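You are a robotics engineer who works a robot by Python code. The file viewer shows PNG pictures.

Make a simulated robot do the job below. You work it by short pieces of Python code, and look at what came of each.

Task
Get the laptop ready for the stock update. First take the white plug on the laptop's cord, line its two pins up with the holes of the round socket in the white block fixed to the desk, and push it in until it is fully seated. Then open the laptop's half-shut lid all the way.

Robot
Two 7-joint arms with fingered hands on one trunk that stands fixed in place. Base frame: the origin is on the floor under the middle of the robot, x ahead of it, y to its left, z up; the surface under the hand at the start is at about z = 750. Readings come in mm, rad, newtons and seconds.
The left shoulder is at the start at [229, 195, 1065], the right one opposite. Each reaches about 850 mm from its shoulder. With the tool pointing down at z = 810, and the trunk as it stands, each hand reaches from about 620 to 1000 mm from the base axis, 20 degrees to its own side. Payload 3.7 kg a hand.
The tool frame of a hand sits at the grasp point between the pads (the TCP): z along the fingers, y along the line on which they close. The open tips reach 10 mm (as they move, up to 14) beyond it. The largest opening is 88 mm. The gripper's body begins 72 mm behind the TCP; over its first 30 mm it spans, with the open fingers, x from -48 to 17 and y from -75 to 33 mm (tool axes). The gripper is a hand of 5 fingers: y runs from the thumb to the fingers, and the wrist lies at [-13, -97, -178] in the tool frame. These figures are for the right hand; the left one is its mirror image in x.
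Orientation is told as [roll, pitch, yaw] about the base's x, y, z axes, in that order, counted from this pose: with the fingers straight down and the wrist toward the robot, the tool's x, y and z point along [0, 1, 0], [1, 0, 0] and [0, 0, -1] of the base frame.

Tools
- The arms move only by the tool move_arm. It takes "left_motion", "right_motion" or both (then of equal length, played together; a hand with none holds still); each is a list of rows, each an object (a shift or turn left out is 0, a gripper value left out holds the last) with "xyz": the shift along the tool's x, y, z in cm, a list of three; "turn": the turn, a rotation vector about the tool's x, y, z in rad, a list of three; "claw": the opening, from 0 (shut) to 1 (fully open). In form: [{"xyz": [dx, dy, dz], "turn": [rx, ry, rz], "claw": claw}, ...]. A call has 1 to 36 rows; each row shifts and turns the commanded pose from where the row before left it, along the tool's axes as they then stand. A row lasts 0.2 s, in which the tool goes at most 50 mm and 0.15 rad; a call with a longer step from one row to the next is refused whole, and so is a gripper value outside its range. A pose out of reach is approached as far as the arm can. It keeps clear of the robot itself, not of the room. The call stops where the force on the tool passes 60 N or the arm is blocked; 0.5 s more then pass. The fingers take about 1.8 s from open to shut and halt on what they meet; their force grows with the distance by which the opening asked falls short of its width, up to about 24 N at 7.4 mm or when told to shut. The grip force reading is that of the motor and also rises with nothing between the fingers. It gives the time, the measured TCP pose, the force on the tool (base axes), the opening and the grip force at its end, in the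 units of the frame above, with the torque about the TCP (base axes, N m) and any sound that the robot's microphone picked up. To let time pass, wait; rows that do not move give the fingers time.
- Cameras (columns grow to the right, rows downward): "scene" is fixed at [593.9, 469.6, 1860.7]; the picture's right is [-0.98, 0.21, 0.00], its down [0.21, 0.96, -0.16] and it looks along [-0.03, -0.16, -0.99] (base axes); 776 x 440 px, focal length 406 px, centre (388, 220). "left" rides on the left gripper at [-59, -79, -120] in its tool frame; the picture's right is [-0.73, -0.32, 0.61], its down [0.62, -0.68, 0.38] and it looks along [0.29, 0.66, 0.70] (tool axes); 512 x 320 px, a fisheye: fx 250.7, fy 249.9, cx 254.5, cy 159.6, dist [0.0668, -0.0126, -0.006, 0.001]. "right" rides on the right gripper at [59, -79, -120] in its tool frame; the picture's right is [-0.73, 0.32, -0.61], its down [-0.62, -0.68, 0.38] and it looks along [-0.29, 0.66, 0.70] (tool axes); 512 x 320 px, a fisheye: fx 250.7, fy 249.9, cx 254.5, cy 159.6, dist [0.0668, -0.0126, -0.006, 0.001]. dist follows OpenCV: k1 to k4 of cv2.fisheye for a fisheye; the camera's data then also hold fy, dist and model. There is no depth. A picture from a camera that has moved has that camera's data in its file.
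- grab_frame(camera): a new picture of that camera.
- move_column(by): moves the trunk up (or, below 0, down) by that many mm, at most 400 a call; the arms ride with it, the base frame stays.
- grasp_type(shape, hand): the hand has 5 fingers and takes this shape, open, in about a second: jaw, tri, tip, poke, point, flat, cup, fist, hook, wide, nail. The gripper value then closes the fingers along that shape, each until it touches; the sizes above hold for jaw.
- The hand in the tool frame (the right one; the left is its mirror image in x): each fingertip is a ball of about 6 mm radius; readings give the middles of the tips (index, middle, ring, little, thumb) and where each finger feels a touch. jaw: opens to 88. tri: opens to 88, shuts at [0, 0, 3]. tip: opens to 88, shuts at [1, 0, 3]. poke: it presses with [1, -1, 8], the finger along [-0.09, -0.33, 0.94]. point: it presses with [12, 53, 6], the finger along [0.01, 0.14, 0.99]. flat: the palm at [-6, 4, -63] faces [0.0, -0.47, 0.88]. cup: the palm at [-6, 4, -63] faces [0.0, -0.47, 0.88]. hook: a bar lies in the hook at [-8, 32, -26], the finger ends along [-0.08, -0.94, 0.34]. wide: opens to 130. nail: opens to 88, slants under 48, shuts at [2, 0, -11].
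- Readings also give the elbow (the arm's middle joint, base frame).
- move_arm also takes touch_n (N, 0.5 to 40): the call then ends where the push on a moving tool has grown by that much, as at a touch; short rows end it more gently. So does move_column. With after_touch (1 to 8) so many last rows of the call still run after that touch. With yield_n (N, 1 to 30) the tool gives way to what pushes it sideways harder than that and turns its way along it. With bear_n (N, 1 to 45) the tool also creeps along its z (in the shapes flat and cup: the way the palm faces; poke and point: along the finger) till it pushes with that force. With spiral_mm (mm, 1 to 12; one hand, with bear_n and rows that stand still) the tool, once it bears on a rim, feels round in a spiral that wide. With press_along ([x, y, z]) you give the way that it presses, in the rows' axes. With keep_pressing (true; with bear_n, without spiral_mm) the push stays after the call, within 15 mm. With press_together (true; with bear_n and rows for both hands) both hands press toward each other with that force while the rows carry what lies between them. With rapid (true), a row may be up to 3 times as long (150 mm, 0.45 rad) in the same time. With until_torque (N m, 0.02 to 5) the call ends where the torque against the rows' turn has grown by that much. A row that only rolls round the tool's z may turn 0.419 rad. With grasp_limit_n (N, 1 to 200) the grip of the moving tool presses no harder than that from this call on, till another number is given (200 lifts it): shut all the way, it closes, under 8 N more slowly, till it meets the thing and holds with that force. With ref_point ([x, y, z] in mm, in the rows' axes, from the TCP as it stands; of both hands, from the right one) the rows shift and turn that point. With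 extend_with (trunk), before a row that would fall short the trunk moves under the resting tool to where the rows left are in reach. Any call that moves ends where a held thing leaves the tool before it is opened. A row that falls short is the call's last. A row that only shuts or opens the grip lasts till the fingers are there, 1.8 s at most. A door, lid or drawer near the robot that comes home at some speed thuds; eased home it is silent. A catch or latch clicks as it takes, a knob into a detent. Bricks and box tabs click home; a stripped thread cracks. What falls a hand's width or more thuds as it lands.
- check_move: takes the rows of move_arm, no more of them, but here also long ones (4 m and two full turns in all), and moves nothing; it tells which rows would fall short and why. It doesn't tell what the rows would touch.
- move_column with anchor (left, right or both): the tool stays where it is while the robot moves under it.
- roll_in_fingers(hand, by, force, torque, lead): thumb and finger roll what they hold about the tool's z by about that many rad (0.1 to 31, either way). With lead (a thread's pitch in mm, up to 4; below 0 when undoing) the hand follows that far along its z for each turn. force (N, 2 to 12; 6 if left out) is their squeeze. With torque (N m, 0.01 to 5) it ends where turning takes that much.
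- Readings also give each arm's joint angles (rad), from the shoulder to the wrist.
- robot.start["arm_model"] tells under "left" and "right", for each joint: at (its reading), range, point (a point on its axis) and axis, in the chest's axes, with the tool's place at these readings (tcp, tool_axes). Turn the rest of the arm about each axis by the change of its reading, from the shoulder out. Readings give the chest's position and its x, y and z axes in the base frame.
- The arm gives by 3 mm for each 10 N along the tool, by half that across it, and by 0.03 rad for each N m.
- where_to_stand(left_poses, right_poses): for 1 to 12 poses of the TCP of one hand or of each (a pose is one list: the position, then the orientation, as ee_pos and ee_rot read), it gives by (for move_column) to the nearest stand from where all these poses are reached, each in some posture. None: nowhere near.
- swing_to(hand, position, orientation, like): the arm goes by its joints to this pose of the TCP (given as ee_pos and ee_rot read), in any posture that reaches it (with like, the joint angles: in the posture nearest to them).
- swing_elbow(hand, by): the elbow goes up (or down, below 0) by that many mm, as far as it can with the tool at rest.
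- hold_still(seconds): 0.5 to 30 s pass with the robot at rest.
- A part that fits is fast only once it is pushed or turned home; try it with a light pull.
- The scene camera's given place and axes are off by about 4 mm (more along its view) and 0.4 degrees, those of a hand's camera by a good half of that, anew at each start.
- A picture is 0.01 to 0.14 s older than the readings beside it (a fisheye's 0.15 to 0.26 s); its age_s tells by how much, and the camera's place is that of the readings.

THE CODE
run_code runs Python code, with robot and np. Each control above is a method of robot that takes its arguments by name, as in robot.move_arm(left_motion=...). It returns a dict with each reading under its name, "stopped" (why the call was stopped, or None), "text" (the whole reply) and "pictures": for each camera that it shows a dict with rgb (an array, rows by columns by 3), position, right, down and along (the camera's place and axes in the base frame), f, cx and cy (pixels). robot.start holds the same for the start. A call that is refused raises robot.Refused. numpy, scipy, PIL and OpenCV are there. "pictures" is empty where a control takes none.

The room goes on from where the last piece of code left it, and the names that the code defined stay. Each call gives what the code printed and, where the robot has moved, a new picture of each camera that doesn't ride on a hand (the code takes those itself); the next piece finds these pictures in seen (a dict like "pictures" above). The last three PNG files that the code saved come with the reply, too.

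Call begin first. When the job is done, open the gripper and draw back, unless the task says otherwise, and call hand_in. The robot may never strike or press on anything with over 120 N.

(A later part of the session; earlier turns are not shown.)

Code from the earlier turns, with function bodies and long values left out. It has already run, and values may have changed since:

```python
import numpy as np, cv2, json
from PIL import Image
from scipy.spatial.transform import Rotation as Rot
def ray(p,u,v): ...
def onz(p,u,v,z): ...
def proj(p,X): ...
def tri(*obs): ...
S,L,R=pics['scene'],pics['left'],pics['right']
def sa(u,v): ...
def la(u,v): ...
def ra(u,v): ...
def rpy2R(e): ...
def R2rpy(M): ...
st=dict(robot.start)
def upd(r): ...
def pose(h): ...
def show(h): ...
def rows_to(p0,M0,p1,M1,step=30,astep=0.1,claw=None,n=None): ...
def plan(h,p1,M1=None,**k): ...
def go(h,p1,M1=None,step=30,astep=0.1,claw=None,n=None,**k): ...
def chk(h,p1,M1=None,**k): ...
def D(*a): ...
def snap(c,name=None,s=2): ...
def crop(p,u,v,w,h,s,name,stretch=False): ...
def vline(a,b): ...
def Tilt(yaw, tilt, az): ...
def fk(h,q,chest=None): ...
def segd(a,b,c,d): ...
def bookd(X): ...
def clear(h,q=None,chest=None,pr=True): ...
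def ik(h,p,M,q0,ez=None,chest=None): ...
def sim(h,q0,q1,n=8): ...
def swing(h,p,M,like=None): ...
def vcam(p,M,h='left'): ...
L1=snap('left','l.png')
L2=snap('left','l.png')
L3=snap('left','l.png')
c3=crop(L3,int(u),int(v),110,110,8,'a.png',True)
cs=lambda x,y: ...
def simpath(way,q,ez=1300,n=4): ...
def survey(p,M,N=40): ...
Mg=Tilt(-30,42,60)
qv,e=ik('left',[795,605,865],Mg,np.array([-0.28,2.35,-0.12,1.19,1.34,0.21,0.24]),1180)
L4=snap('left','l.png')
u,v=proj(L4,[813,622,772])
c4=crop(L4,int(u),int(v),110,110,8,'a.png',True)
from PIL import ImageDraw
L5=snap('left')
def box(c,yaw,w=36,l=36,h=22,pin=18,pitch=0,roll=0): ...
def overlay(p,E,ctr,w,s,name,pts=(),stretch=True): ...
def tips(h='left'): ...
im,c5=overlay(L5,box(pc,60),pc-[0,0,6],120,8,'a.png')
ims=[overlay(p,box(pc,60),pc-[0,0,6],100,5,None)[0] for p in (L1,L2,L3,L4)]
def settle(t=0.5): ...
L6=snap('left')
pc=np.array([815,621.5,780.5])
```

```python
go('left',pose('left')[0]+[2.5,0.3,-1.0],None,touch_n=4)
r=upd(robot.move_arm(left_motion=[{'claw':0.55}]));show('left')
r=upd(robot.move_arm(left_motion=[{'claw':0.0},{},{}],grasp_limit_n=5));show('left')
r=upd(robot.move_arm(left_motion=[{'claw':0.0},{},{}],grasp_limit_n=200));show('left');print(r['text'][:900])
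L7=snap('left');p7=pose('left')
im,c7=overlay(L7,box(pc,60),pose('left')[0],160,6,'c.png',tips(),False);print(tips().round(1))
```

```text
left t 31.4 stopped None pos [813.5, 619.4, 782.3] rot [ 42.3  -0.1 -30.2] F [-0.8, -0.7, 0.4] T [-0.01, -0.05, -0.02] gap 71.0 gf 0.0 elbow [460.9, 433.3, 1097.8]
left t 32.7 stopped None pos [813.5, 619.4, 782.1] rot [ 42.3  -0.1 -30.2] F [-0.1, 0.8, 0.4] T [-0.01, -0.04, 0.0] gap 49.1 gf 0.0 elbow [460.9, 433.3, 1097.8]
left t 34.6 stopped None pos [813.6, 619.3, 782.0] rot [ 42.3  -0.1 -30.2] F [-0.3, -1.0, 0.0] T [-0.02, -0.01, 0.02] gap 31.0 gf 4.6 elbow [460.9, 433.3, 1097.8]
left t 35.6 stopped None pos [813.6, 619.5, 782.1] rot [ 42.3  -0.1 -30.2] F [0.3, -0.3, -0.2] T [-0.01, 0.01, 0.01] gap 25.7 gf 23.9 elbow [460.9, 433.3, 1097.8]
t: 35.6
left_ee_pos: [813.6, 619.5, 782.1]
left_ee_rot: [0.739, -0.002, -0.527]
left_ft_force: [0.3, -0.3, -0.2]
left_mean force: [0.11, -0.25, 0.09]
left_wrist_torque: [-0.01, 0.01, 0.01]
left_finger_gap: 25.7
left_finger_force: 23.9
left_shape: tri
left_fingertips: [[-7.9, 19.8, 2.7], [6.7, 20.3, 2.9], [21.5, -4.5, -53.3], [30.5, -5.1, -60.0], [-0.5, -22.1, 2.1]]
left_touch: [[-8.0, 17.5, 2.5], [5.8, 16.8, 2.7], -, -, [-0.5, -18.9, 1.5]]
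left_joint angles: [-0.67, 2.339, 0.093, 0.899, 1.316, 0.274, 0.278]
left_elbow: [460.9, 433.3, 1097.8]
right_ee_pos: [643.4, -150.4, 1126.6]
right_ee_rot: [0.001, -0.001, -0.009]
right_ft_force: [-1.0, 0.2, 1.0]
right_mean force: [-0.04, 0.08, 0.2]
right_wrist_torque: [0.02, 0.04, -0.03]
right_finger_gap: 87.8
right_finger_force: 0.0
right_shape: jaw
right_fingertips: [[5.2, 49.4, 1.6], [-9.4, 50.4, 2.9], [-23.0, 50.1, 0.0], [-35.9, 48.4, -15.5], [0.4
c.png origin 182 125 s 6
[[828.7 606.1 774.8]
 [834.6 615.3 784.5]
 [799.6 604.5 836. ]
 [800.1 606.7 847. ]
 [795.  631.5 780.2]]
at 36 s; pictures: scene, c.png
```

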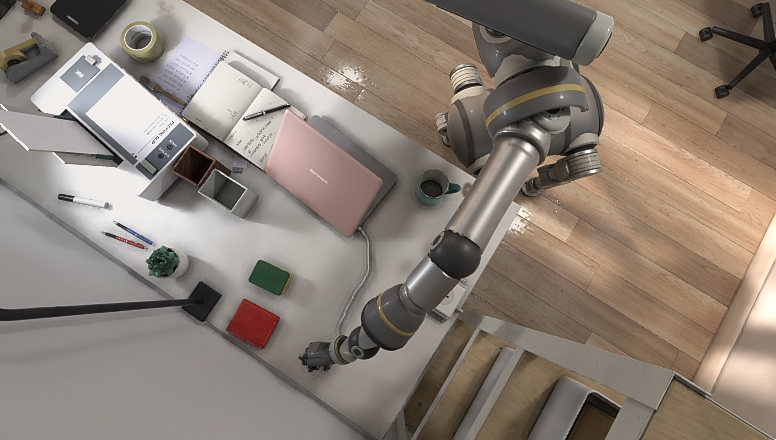

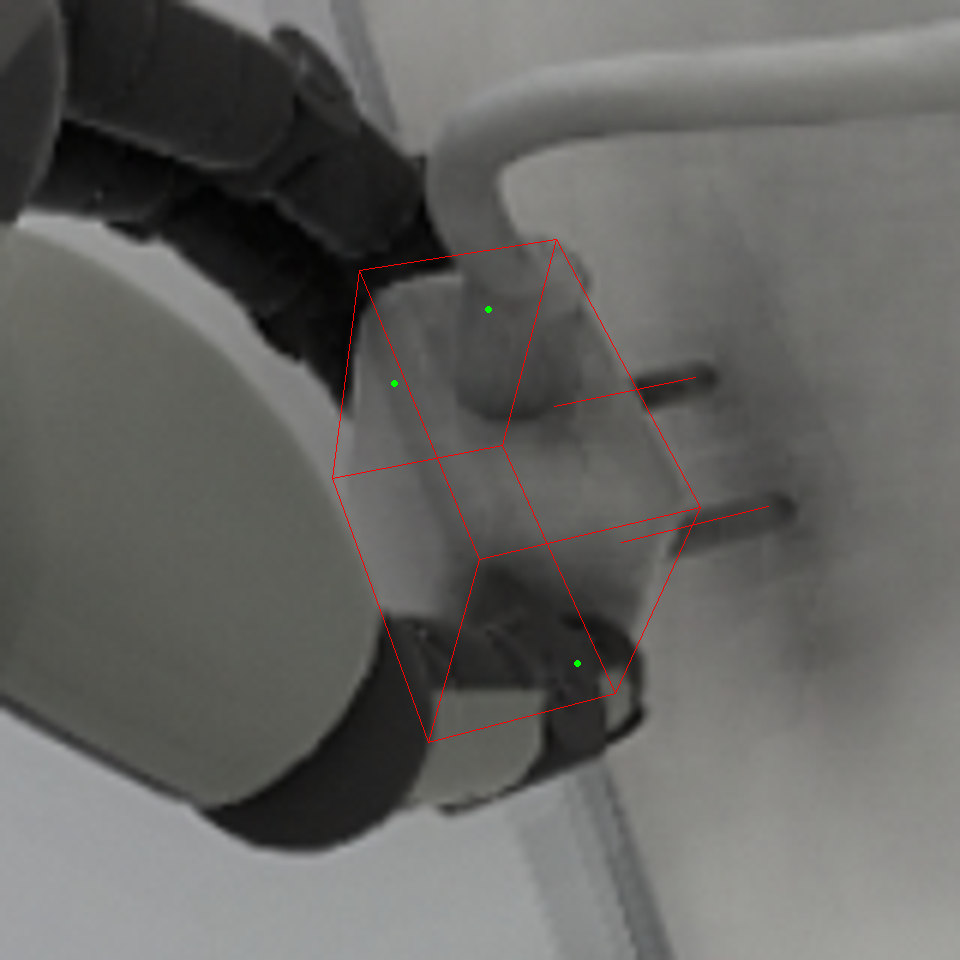

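```python
def info(): print('   q',st['left_joint angles'],clear('left',pr=False))
go('left',[811,615,835],None,step=10);info()
go('left',[775,565,855],Tilt(-36,42,54),step=15);info()
r=upd(robot.swing_elbow(hand='left',by=50));info()
go('left',[725,510,860],Tilt(-44,42,46),step=15);info()
r=upd(robot.swing_elbow(hand='left',by=60));info()
L8=snap('left','l.png')
```

```text
left t 37.1 stopped None pos [813.0, 617.4, 834.8] rot [ 42.1   0.3 -30.3] F [-0.1, 0.1, -0.7] T [0.01, -0.01, -0.02] gap 25.5 gf 24.6 elbow [455.4, 427.8, 1140.0]
   q [-0.485, 2.374, -0.058, 0.998, 1.227, 0.274, 0.412] {'book': 177, 'bottle': 158, 'elbow': array([ 455.,  427., 1142.]), 'wrist': array([674., 570., 977.])}
left t 38.5 stopped None pos [775.1, 563.2, 855.2] rot [ 41.8  -0.1 -35.6] F [0.2, 0.3, -1.7] T [0.06, -0.03, -0.02] gap 25.5 gf 23.7 elbow [381.3, 476.1, 1167.5]
   q [-0.18, 2.142, 0.091, 1.388, 1.175, 0.028, 0.052] {'book': 109, 'bottle': 173, 'elbow': array([ 382.,  473., 1169.]), 'wrist': array([632., 530., 998.])}
   q [-0.218, 2.423, -0.248, 1.384, 1.719, 0.333, -0.145] {'book': 171, 'bottle': 194, 'elbow': array([ 431.,  420., 1206.]), 'wrist': array([631., 532., 998.])}
left t 41.5 stopped None pos [725.7, 511.1, 856.2] rot [ 41.8   0.4 -44.1] F [0.3, 1.3, -0.7] T [0.05, -0.03, -0.03] gap 25.5 gf 23.7 elbow [385.8, 440.9, 1228.6]
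   q [0.017, 2.332, -0.293, 1.689, 1.838, 0.321, -0.538] {'book': 137, 'bottle': 205, 'elbow': array([ 384.,  442., 1230.]), 'wrist': array([581., 499., 999.])}
   q [-0.066, 2.515, -0.422, 1.691, 1.874, 0.522, -0.391] {'book': 180, 'bottle': 214, 'elbow': array([ 422.,  401., 1246.]), 'wrist': array([ 581.,  499., 1000.])}
at 43 s; pictures: scene, l.png
```

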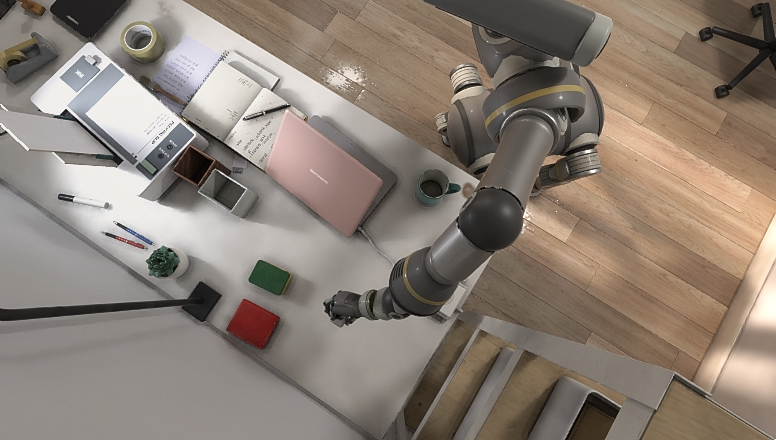

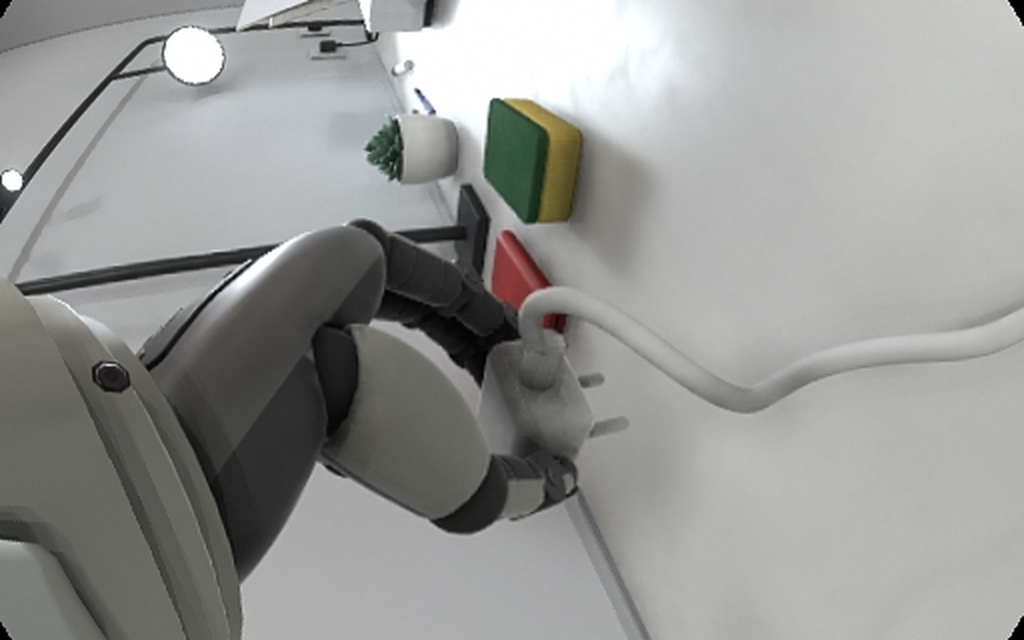

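```python
Ms=Tilt(-44,42,46)
for p in [[680,495,860],[635,490,860],[590,492,860]]:
    r=go('left',p,Ms,step=15,touch_n=8);info()
    if r['stopped']:break
    if clear('left',pr=False)['book']<120:
        upd(robot.swing_elbow(hand='left',by=40));info()
L9=snap('left','l.png')
```

```text
left t 45.0 stopped None pos [680.3, 496.8, 860.0] rot [ 42.1   0.  -44.1] F [1.1, 0.6, -0.7] T [0.01, 0.03, -0.06] gap 24.9 gf 23.6 elbow [383.8, 419.7, 1261.5]
   q [0.098, 2.443, -0.483, 1.885, 1.995, 0.506, -0.651] {'book': 149, 'bottle': 198, 'elbow': array([ 381.,  420., 1261.]), 'wrist': array([ 533.,  484., 1000.])}
left t 47.4 stopped None pos [635.1, 488.4, 861.6] rot [ 42.1   0.1 -44. ] F [0.6, 0.5, 0.3] T [0.03, -0.02, -0.03] gap 23.6 gf 23.4 elbow [340.2, 435.2, 1270.6]
   q [0.271, 2.386, -0.592, 2.035, 2.044, 0.492, -0.826] {'book': 128, 'bottle': 165, 'elbow': array([ 341.,  434., 1269.]), 'wrist': array([ 490.,  475., 1002.])}
left t 49.7 stopped None pos [590.2, 491.7, 858.4] rot [ 42.1   0.1 -44. ] F [-0.3, 0.7, -0.5] T [0.01, 0.02, -0.03] gap 23.6 gf 23.8 elbow [301.3, 448.2, 1267.9]
   q [0.414, 2.339, -0.745, 2.131, 2.007, 0.508, -0.913] {'book': 113, 'bottle': 137, 'elbow': array([ 302.,  449., 1271.]), 'wrist': array([444., 480., 999.])}
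   q [0.239, 2.489, -0.754, 2.133, 1.977, 0.702, -0.754] {'book': 129, 'bottle': 137, 'elbow': array([ 351.,  414., 1286.]), 'wrist': array([ 444.,  480., 1000.])}
at 51 s; pictures: scene, l.png
```

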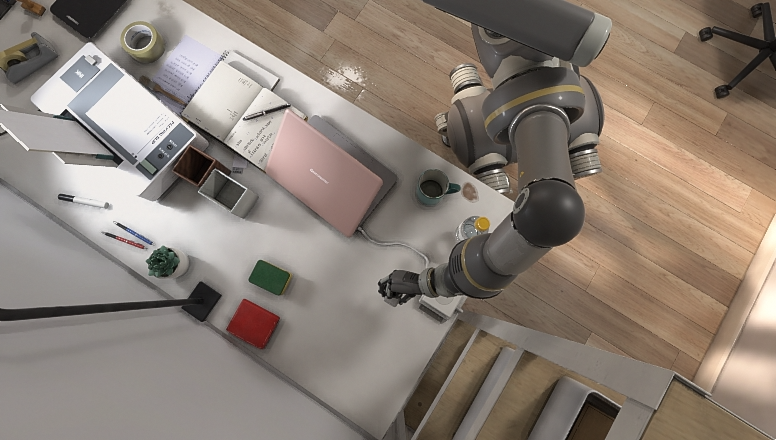

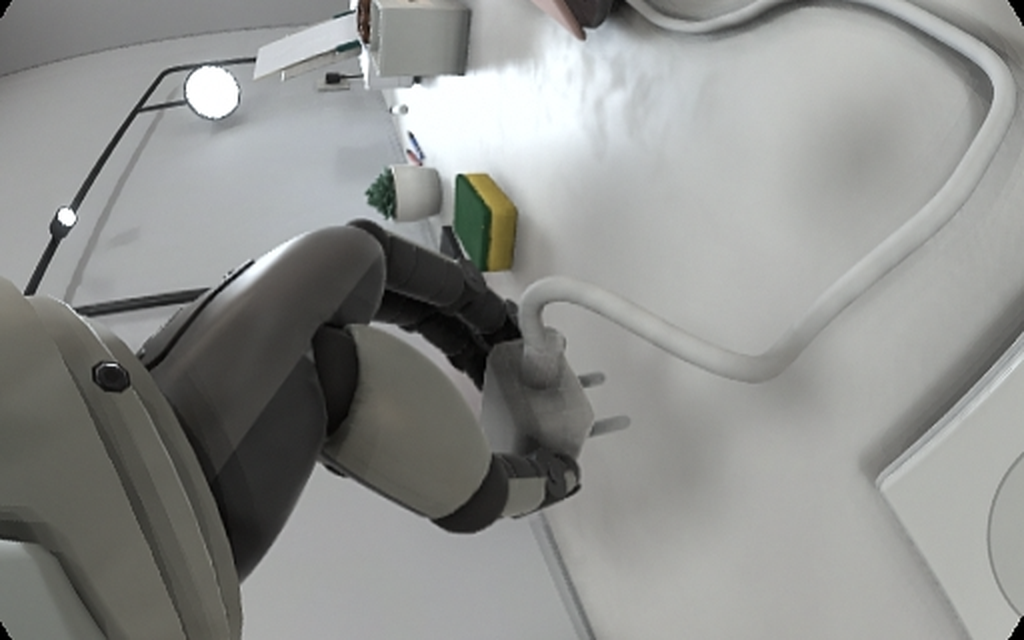

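```python
V=[]
for p in [[545,503,872],[500,512,868]]:
    r=go('left',p,Ms,step=15,touch_n=6);info()
    if r['stopped']:break
    settle();V.append((snap('left','l%d.png'%len(V)),pose('left')))
```

```text
left t 53.2 stopped None pos [544.2, 504.6, 872.4] rot [ 42.1   0.1 -44. ] F [1.1, 0.0, 0.3] T [0.01, 0.01, -0.01] gap 24.5 gf 24.2 elbow [290.7, 429.2, 1292.6]
   q [0.469, 2.435, -0.937, 2.196, 1.822, 0.637, -0.761] {'book': 100, 'bottle': 130, 'elbow': array([ 292.,  430., 1295.]), 'wrist': array([ 398.,  492., 1012.])}
left t 56.0 stopped None pos [500.3, 509.1, 867.2] rot [ 42.1  -0.1 -44.1] F [0.4, -0.5, -0.3] T [0.01, -0.01, 0.02] gap 24.5 gf 24.2 elbow [244.7, 442.2, 1291.0]
   q [0.649, 2.393, -1.121, 2.244, 1.705, 0.609, -0.799] {'book': 93, 'bottle': 124, 'elbow': array([ 244.,  441., 1291.]), 'wrist': array([ 354.,  498., 1008.])}
at 56 s; pictures: scene, l0.png, l1.png
```

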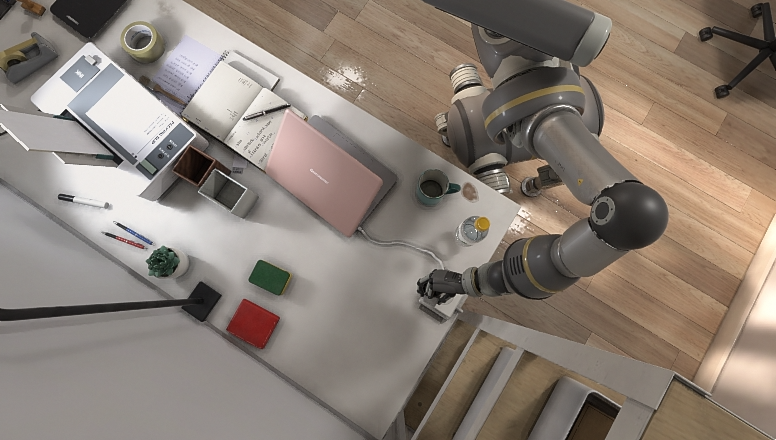

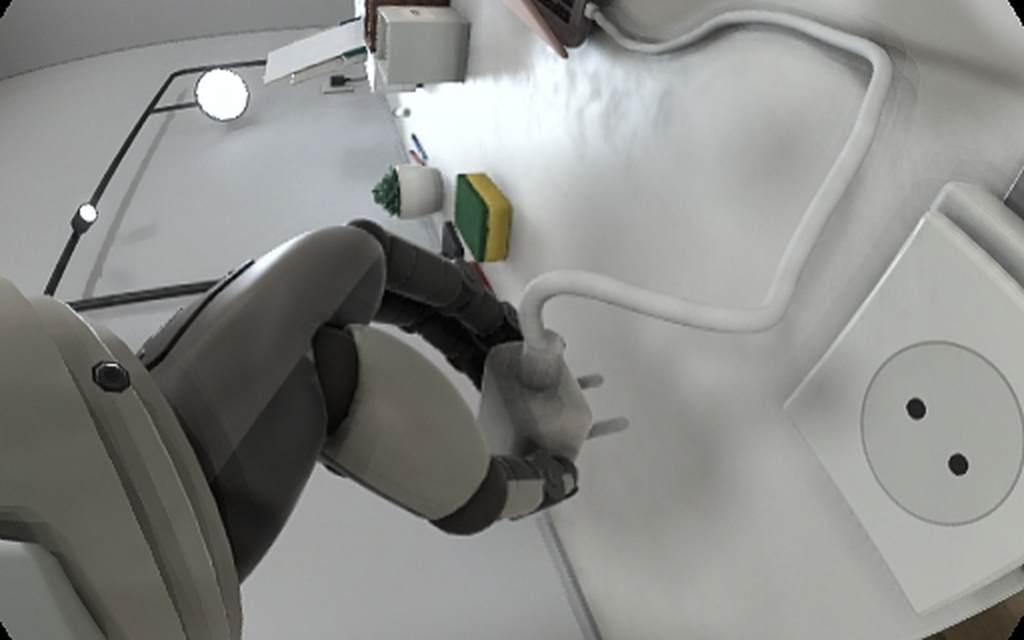

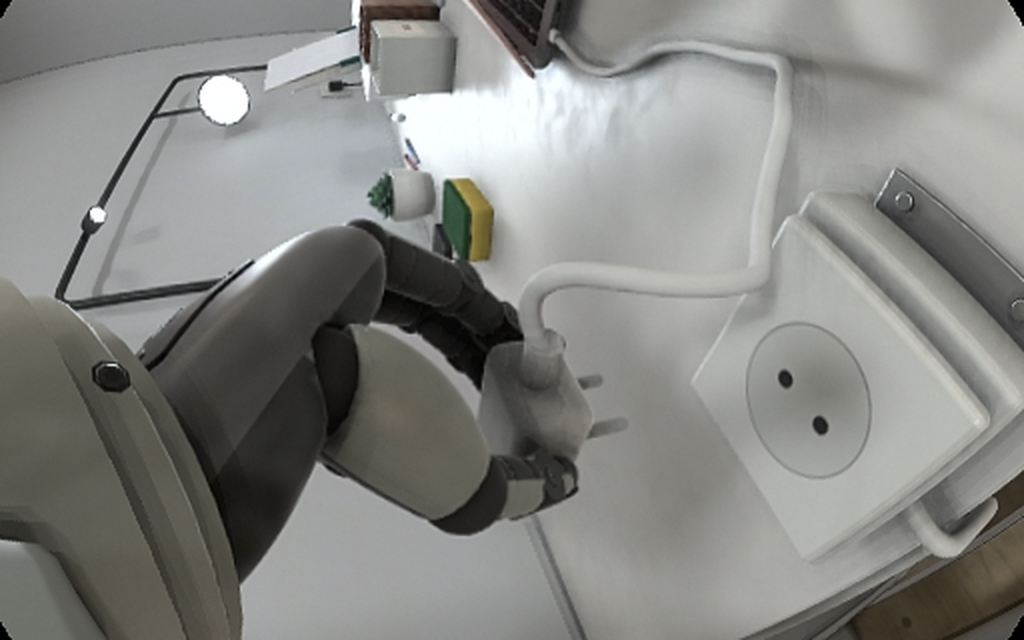

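```python
def blob(p,u,v,r=7):
    g=p['rgb'].astype(float).mean(2);u0,v0=int(round(u))-r,int(round(v))-r
    a=g[v0:v0+2*r+1,u0:u0+2*r+1];w=np.clip(np.percentile(a,70)*0.85-a,0,None);w=np.minimum(w,w.max()*0.7)
    yy,xx=np.mgrid[:a.shape[0],:a.shape[1]];return (p,u0+(w*xx).sum()/w.sum(),v0+(w*yy).sum()/w.sum())
hA=[blob(V[0][0],458,204),blob(V[1][0],392.5,189),blob(L,336,234,3)]
hB=[blob(V[0][0],479,232),blob(V[1][0],410,212.5),blob(L,334.3,243.3,3)]
print([x[1:] for x in hA+hB])
for h in (hA,hB):print(tri(*h[:2]),tri(*h))
HA=tri(*hA)[0];HB=tri(*hB)[0];print(np.linalg.norm(HA-HB),np.degrees(np.arctan2(*(HA-HB)[1::-1])))
c6=lambda x,y:(L6,160+(x+.5)/5-.5,107+(y+.5)/5-.5)
print('pinA',tri(c6(698,403),c5(608,347),c3(632,548)));print('pinB',tri(c6(762,511),c5(712,493),c4(665,428),c3(500,610)))
cv=crop(V[1][0],295,203,70,70,13,'a.png',True)
c77=crop(L7,295,203,70,70,13,'b.png',True)
```

```text
[(np.float64(457.64950832940536), np.float64(203.9664239582558)), (np.float64(392.2628475386522), np.float64(189.121464962596)), (np.float64(335.3047045080444), np.float64(234.0639037859077)), (np.float64(478.69789174527506), np.float64(231.8345294770666)), (np.float64(409.7157214143063), np.float64(212.20682786116063)), (np.float64(332.83882338970267), np.float64(243.0169094152852))]
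(array([463.2, 508.7, 793.3]), [0.4, 0.4]) (array([469.2, 511.8, 785.4]), [2.1, 1.0, 1.9])
(array([450.4, 521.7, 793. ]), [0.4, 0.4]) (array([456.2, 526.1, 784.1]), [2.3, 1.2, 1.9])
19.369563753476747 -47.72631099390629
pinA (array([820.9, 614.9, 751.1]), [0.5, 1.7, 1.4])
pinB (array([804.1, 623.2, 750.4]), [1.3, 2.6, 2.6, 0.9])
a.png origin 260 168 scale 13
b.png origin 260 168 scale 13
at 56 s; pictures: a.png, b.png
```

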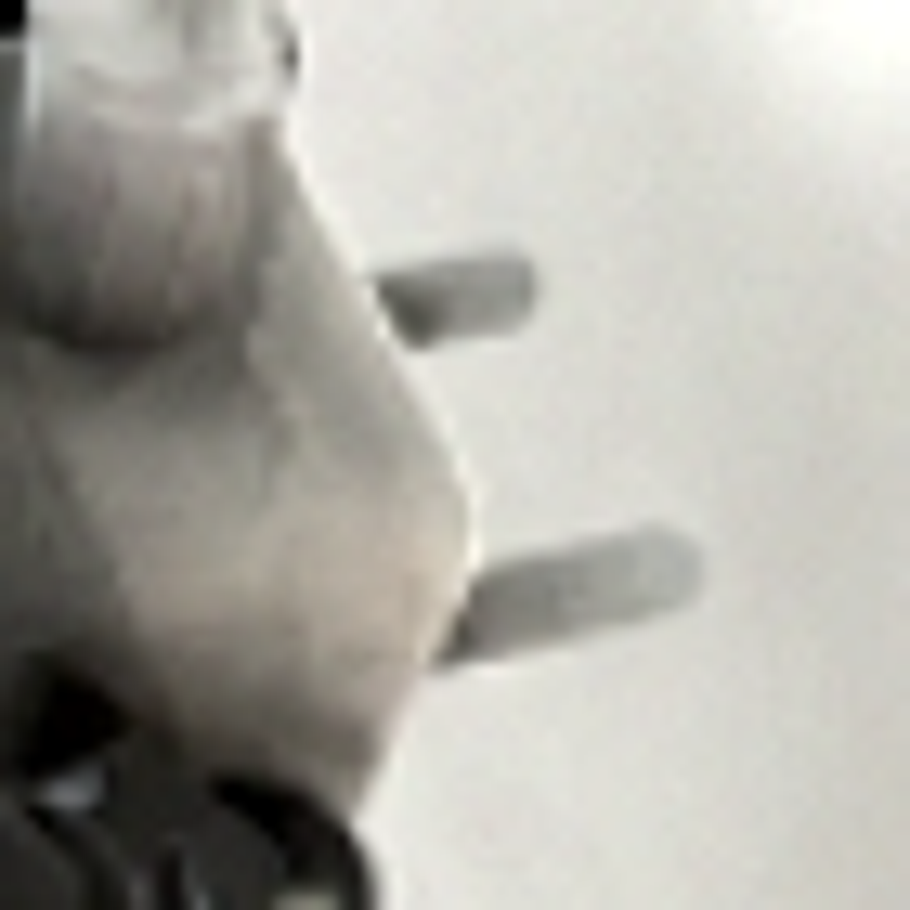

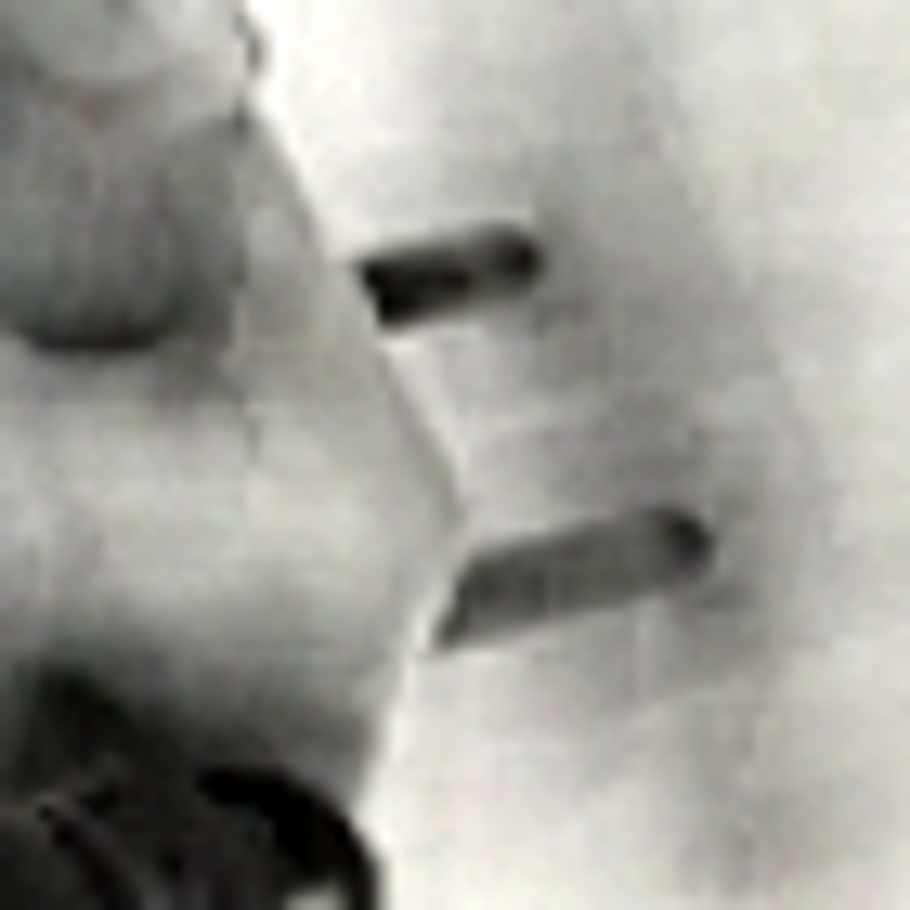

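```python
pa=onz(*c77(515,257),752.5);pb=onz(*c77(680,542),752.5);print(pa,pb,np.linalg.norm(pa-pb),np.degrees(np.arctan2(*(pa-pb)[1::-1])))
tA=p7[1].T@(pa-p7[0]);tB=p7[1].T@(pb-p7[0]);print(tA,tB)
f=lambda x,y,p=V[1][0]:(p,(x+.5)/2-.5,(y+.5)/2-.5)
C=[onz(*f(*a),791) for a in [(693,383),(793,216),(990,422),(810,562)]]
for i in range(4):
    d=C[(i+1)%4]-C[i];print(C[i].round(1),np.linalg.norm(d).round(1),np.degrees(np.arctan2(d[1],d[0])).round(1))
for z in (789,791,793):
  for i in (0,1):
    a=onz(*hA[i],z);b=onz(*hB[i],z);print(z,((a+b)/2).round(1),np.linalg.norm(a-b).round(2),np.degrees(np.arctan2(*(a-b)[1::-1])).round(1))
Ms=Tilt(-45,42,45)
tgt=np.array([456.5,515.5,791])-Ms@(tA+tB)/2;print(tgt)
go('left',[tgt[0],tgt[1],868],Ms,step=12,touch_n=6);info()
settle();V.append((snap('left','l.png'),pose('left')))
```

```text
[819.21155683 614.99329136 752.5       ] [802.65869824 624.38581616 752.5       ] 19.031990168485613 -29.57170978340237
[-20.73966079   7.05758139  21.16641227] [-20.86702207 -11.97324505  20.99885894]
[512.8 515.7 791. ] 79.9 -135.9
[455.5 460.2 791. ] 78.5 135.7
[399.2 515.  791. ] 78.9 45.2
[454.8 571.  791. ] 80.1 -43.6
789 [458.6 516.3 789. ] 18.91 -45.0
789 [460.4 517.  789. ] 18.97 -44.6
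791 [457.7 515.5 791. ] 18.62 -45.0
791 [458.8 516.3 791. ] 18.67 -44.6
793 [456.8 514.8 793. ] 18.34 -45.0
793 [457.1 515.7 793. ] 18.38 -44.6
[459.19456518 514.71866607 820.58760402]
left t 58.7 stopped None pos [460.6, 516.3, 867.3] rot [ 41.7   0.  -45. ] F [0.7, -0.8, -1.0] T [-0.03, -0.05, 0.09] gap 24.5 gf 23.1 elbow [231.4, 435.8, 1296.7]
   q [0.679, 2.424, -1.271, 2.255, 1.546, 0.7, -0.726] {'book': 82, 'bottle': 129, 'elbow': array([ 233.,  436., 1297.]), 'wrist': array([ 315.,  508., 1009.])}
at 59 s; pictures: scene, l.png
```

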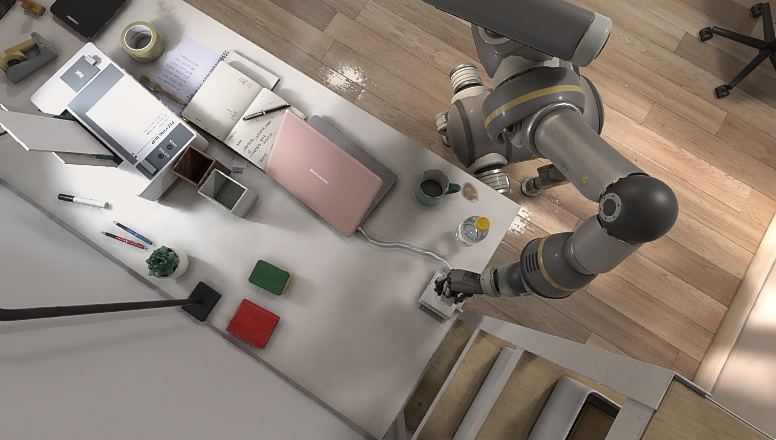

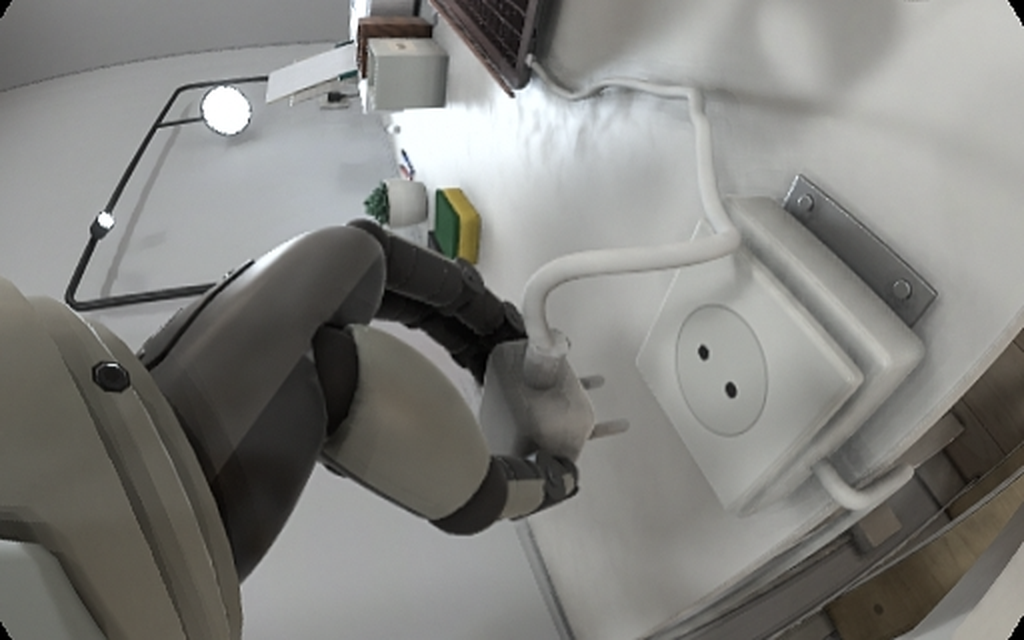

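```python
go('left',[459.5,515,833],Ms,step=8,touch_n=4);info()
settle();show('left');V.append((snap('left','l.png'),pose('left')))
hA.append(blob(V[2][0],351.5,176,6));hB.append(blob(V[2][0],365,194.5,6))
cv=crop(V[3][0],310,200,80,80,12,'a.png',True)
```

```text
left t 60.9 stopped None pos [459.1, 512.6, 833.6] rot [ 41.9   0.2 -44.7] F [0.3, 0.5, -0.8] T [0.02, -0.03, 0.03] gap 24.5 gf 23.6 elbow [231.3, 459.9, 1268.1]
   q [0.679, 2.313, -1.283, 2.244, 1.637, 0.693, -0.89] {'book': 86, 'bottle': 124, 'elbow': array([ 233.,  460., 1269.]), 'wrist': array([313., 504., 974.])}
left t 61.4 stopped None pos [459.0, 512.4, 833.9] rot [ 41.9   0.2 -44.7] F [0.5, 0.2, -0.4] T [0.05, -0.06, 0.04] gap 24.5 gf 24.3 elbow [233.0, 459.7, 1268.2]
a.png origin 270 160 scale 12
at 61 s; pictures: scene, l.png, a.png
```

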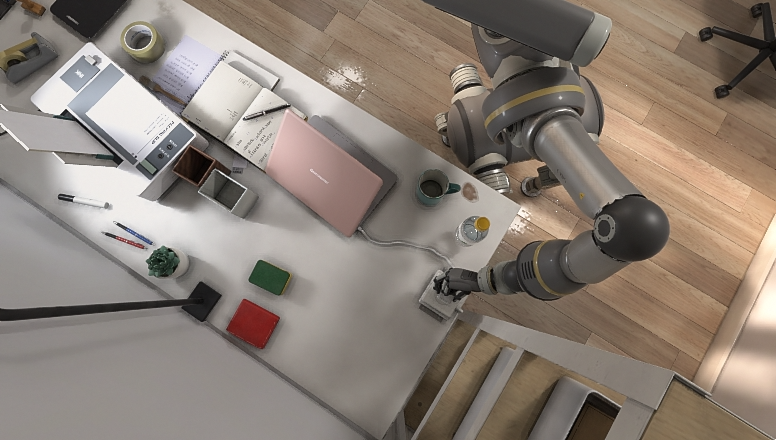

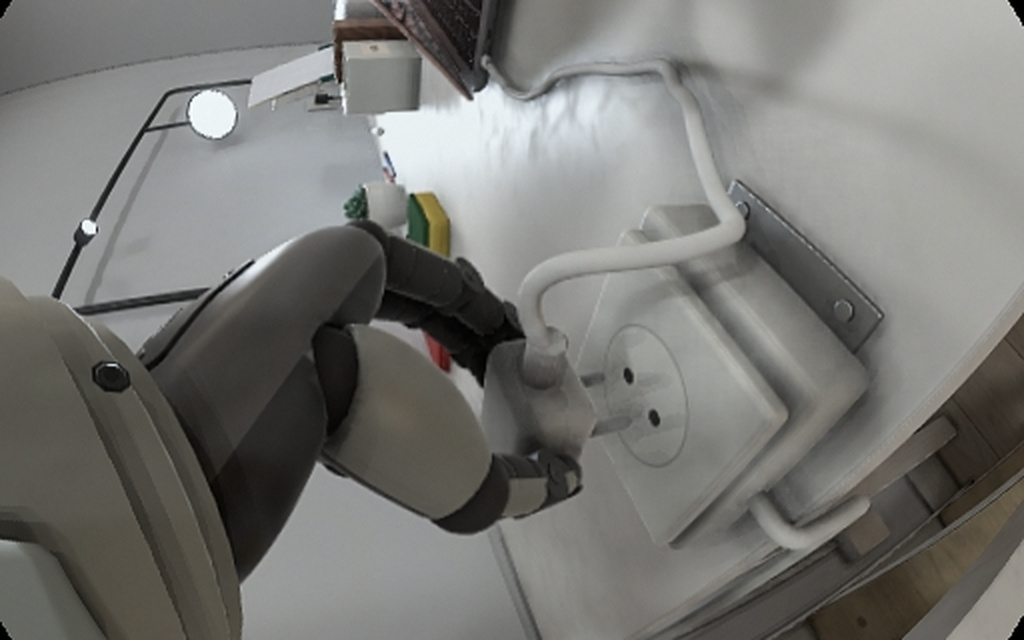

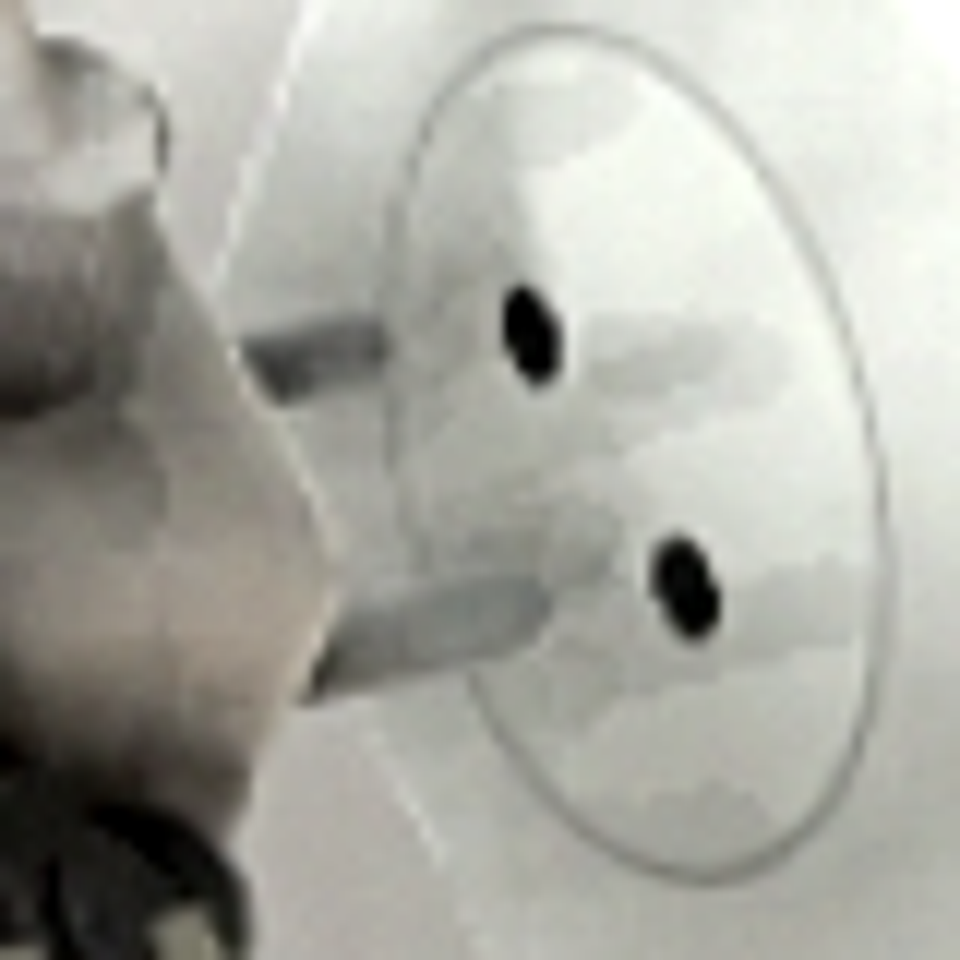

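```python
hA.append(blob(*cv(532,335),6));hB.append(blob(*cv(686,588),6))
ia=[0,1,3,4]
HA,ea=tri(*[hA[i] for i in ia]);HB,eb=tri(*[hB[i] for i in ia]);print(HA,ea,HB,eb,np.linalg.norm(HA-HB))
for i in ia:
    a=onz(*hA[i],HA[2]);b=onz(*hB[i],HA[2]);print(((a+b)/2).round(1),np.linalg.norm(a-b).round(2),np.degrees(np.arctan2(*(a-b)[1::-1])).round(1))
p,M=pose('left')
def near(ob,X):
    o,d=ray(*ob);return o+d*((X-o)@d)
qa=near(cv(362,343),p+M@tA);qb=near(cv(520,607),p+M@tB)
print('pins pred',p+M@tA,p+M@tB);print('pins seen',qa,qb,np.linalg.norm(qa-qb),np.degrees(np.arctan2(*(qa-qb)[1::-1])))
```

```text
[463.4 509.1 793.1] [0.7, 0.2, 0.3, 0.6] [450.6 522.2 792.8] [0.8, 0.2, 0.3, 0.7] 18.317750953651473
[456.8 514.8 793.1] 18.32 -45.0
[457.  515.6 793.1] 18.36 -44.6
[456.4 515.7 793.1] 18.57 -44.9
[457.3 516.3 793.1] 18.72 -44.9
pins pred [463.02695835 506.60571898 804.26606832] [449.36576708 519.85619565 804.38170082]
pins seen [463.01419528 507.92057243 804.67981679] [449.16543243 521.00897493 804.6176237 ] 19.05514052581407 -43.383130762352906
at 61 s; pictures: none, as the robot has not moved
```

```python
def rel(h,d,rot=None,n=None,step=5,**k):
    p,M=pose(h);M1=M if rot is None else Rot.from_rotvec(np.radians(rot)).as_matrix()@M
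    return go(h,p+np.array(d,float),M1,step=step,n=n,**k)
rel('left',[1.0,1.4,-5],[0,0,-0.8]);settle();show('left')
rel('left',[0,0,-14],step=1.0,touch_n=2.5);settle();show('left');print(st['left_mean force'])
V.append((snap('left'),pose('left')))
cv=crop(V[-1][0],305,200,80,80,12,'a.png',True)
```

```text
left t 62.1 stopped None pos [459.1, 517.2, 829.0] rot [ 42.2   0.2 -45.7] F [-0.4, 1.1, -0.6] T [-0.03, -0.04, 0.03] gap 24.5 gf 24.1 elbow [235.9, 465.1, 1264.4]
left t 62.6 stopped None pos [458.9, 517.3, 828.9] rot [ 42.1   0.2 -45.6] F [1.4, 0.8, -1.2] T [-0.03, -0.01, 0.02] gap 24.5 gf 24.1 elbow [235.9, 465.1, 1264.4]
left t 65.1 stopped stopped in row 10 (left hand): the force on the tool changed by as much as was asked; the commanded pose now lies on the row's line, as far along as the tool got pos [459.8, 514.7, 820.7] rot [ 42.1   0.2 -45.6] F [1.8, 0.2, -1.7] T [-0.02, -0.05, 0.07] gap 24.5 gf 24.4 elbow [236.5, 471.8, 1257.9]
left t 65.6 stopped None pos [458.2, 516.0, 821.2] rot [ 42.    0.1 -45.5] F [1.4, -1.2, 1.3] T [-0.04, -0.06, 0.02] gap 24.4 gf 24.0 elbow [234.0, 470.8, 1258.9]
[1.45, -0.52, 0.26]
a.png origin 265 160 scale 12
at 66 s; pictures: scene, a.png
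```

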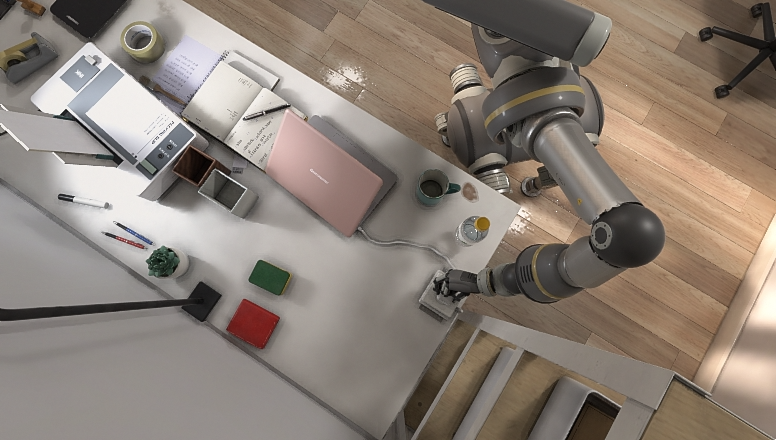

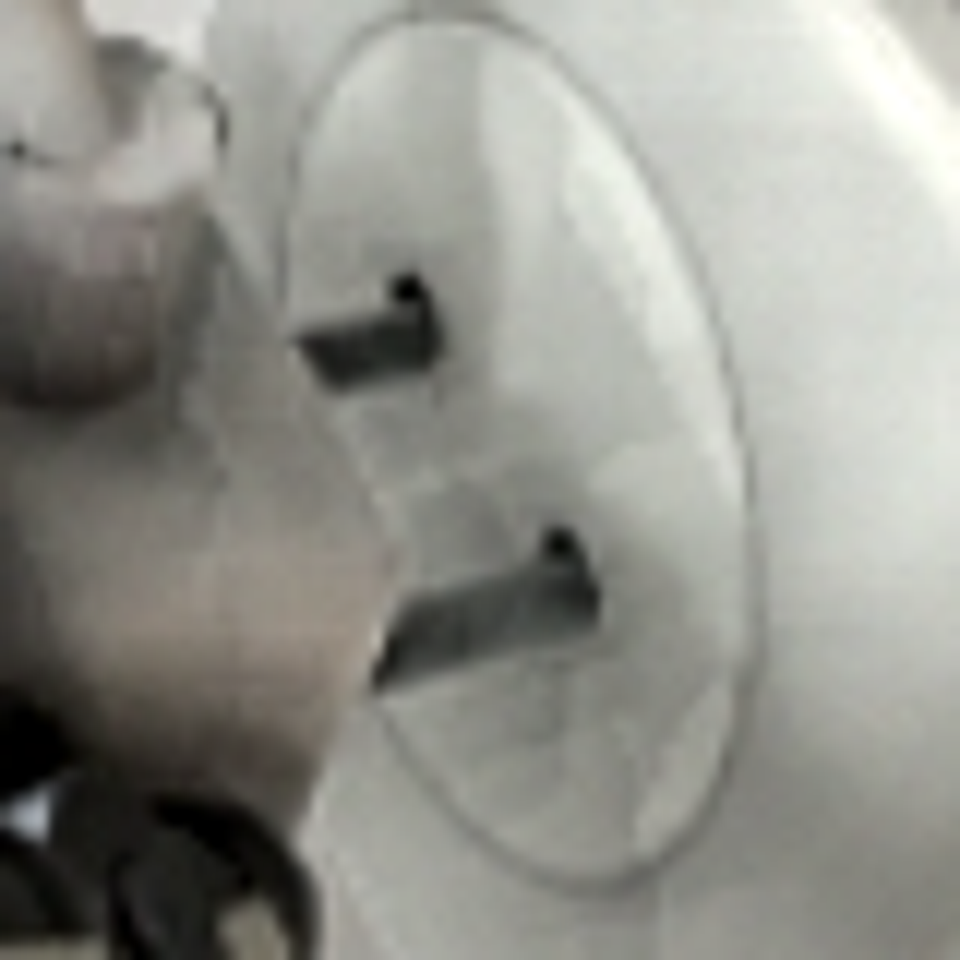

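```python
rel('left',[1.0,-0.9,0]);settle();show('left');print(st['left_mean force'])
rel('left',[0,0,-6],step=1.0,touch_n=8);settle();show('left');print(st['left_mean force'])
V.append((snap('left'),pose('left')))
cv=crop(V[-1][0],295,200,100,100,9,'a.png',True)
```

```text
left t 66.4 stopped None pos [459.2, 515.6, 821.1] rot [ 42.1   0.2 -45.4] F [0.2, -0.7, -1.1] T [0.02, -0.03, 0.01] gap 23.9 gf 23.9 elbow [234.0, 470.8, 1258.9]
left t 66.9 stopped None pos [459.3, 515.8, 820.9] rot [ 42.1   0.2 -45.4] F [-0.4, -1.3, 0.0] T [-0.01, -0.06, 0.05] gap 24.1 gf 23.6 elbow [234.0, 468.5, 1255.9]
[1.12, -0.25, -0.26]
left t 68.3 stopped None pos [459.0, 514.2, 816.5] rot [ 42.1   0.1 -45.5] F [0.8, 0.5, 3.3] T [-0.04, 0.0, 0.01] gap 24.1 gf 23.9 elbow [238.0, 470.8, 1254.4]
left t 68.8 stopped None pos [458.9, 514.2, 816.5] rot [ 42.1   0.2 -45.5] F [1.0, 0.1, 3.8] T [0.03, -0.02, 0.01] gap 24.1 gf 24.3 elbow [238.0, 470.8, 1254.4]
[0.76, 0.02, 3.07]
a.png origin 245 150 scale 9
at 69 s; pictures: scene, a.png
```

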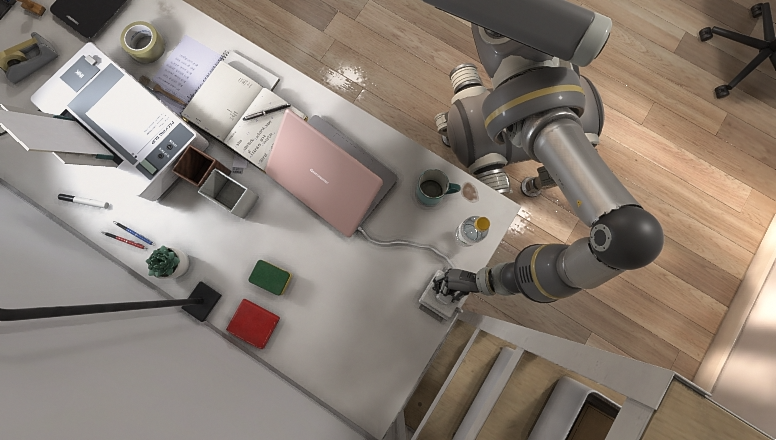

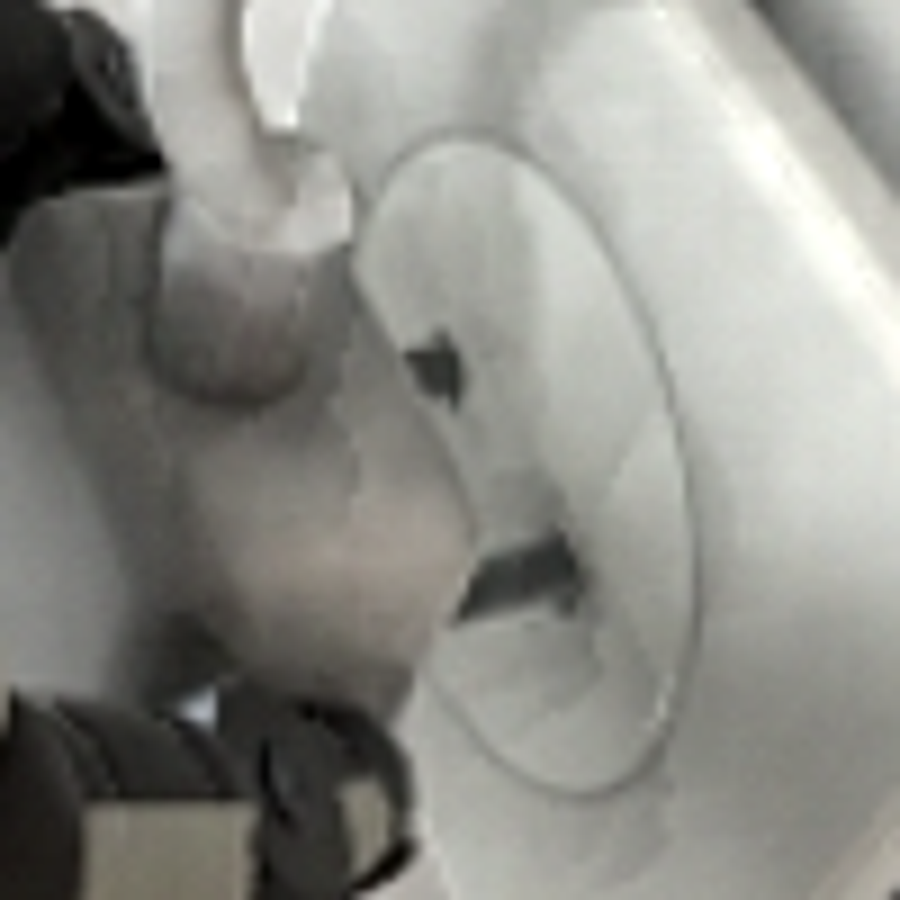

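```python
for i in range(6):
    r=rel('left',[0,0,-3],step=1.0,touch_n=12);print('   ',st.get('left_touch'))
    if st['left_ft_force'][2]>22:break
settle();show('left');print(st['left_mean force']);print(r['text'][-300:])
V.append((snap('left','l.png'),pose('left')))
cv=crop(V[-1][0],285,200,110,110,8,'a.png',True)
```

```text
left t 69.7 stopped None pos [459.6, 515.2, 814.8] rot [ 42.1   0.2 -45.6] F [0.3, 0.0, 7.5] T [-0.01, 0.01, 0.07] gap 24.1 gf 24.2 elbow [236.5, 470.0, 1252.0]
    [[-8.1, 17.1, 3.1], [6.0, 17.0, 3.2], None, None, [-0.7, -18.5, 2.7]]
left t 70.6 stopped None pos [460.2, 514.6, 811.0] rot [ 42.2   0.2 -45.8] F [-1.2, -0.1, 5.7] T [-0.01, 0.01, -0.05] gap 24.2 gf 23.9 elbow [236.0, 470.8, 1251.1]
    [[-8.6, 17.0, 3.2], [7.9, 15.9, 3.2], None, None, [-1.1, -18.6, 2.5]]
left t 71.4 stopped None pos [460.8, 514.9, 808.7] rot [ 42.2   0.3 -45.6] F [-1.2, 0.6, 6.9] T [0.0, 0.02, -0.02] gap 24.2 gf 23.9 elbow [233.4, 476.8, 1245.8]
    [[-7.9, 16.8, 3.4], [7.3, 16.3, 3.9], None, None, [-1.1, -18.2, 3.4]]
left t 72.4 stopped None pos [460.2, 514.9, 808.0] rot [ 42.3   0.1 -45.6] F [0.1, -0.1, 11.8] T [0.0, -0.03, 0.07] gap 24.2 gf 24.0 elbow [237.1, 477.2, 1245.4]
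    [[-7.9, 16.3, 3.4], [7.1, 16.8, 2.3], None, None, [0.7, -18.9, 2.5]]
left t 73.2 stopped None pos [459.1, 514.0, 807.1] rot [ 42.7  -0.1 -45.6] F [1.1, 1.1, 15.2] T [0.0, 0.0, 0.09] gap 24.2 gf 24.3 elbow [238.7, 477.9, 1241.0]
    [[-8.2, 17.3, 2.4], [6.9, 17.1, 2.7], None, None, [1.4, -18.6, 3.2]]
left t 74.2 stopped None pos [459.4, 513.4, 805.4] rot [ 42.7   0.  -45.6] F [0.9, -0.7, 17.7] T [-0.02, -0.04, 0.17] gap 24.3 gf 23.8 elbow [235.1, 478.4, 1240.3]
    [[-7.3, 16.3, 3.5], [7.3, 16.7, 2.8], None, None, [2.6, -20.2, 2.2]]
left t 74.7 stopped None pos [459.3, 513.4, 805.4] rot [ 42.6   0.1 -45.4] F [0.0, 0.7, 17.1] T [-0.02, -0.04, 0.16] gap 24.4 gf 24.1 elbow [235.1, 478.4, 1240.3]
[0.27, 0.12, 17.91]
1, 1.812, -2.014]
right_elbow: [461.6, -419.3, 1153.6]
left joints allow a turn about the tool's z of: [1.396, -2.094]
trunk travel left (down, up): [-94.0, 322.0]
chest position: [212.4, -1.5, 1077.4]
chest axes: [[0.7924, 0.0007, -0.61], [0.0, 1.0, 0.0011], [0.61, -0.0009, 0.7924]]
stops so far: 1
a.png origin 230 145 scale 8
at 75 s; pictures: scene, l.png, a.png
```

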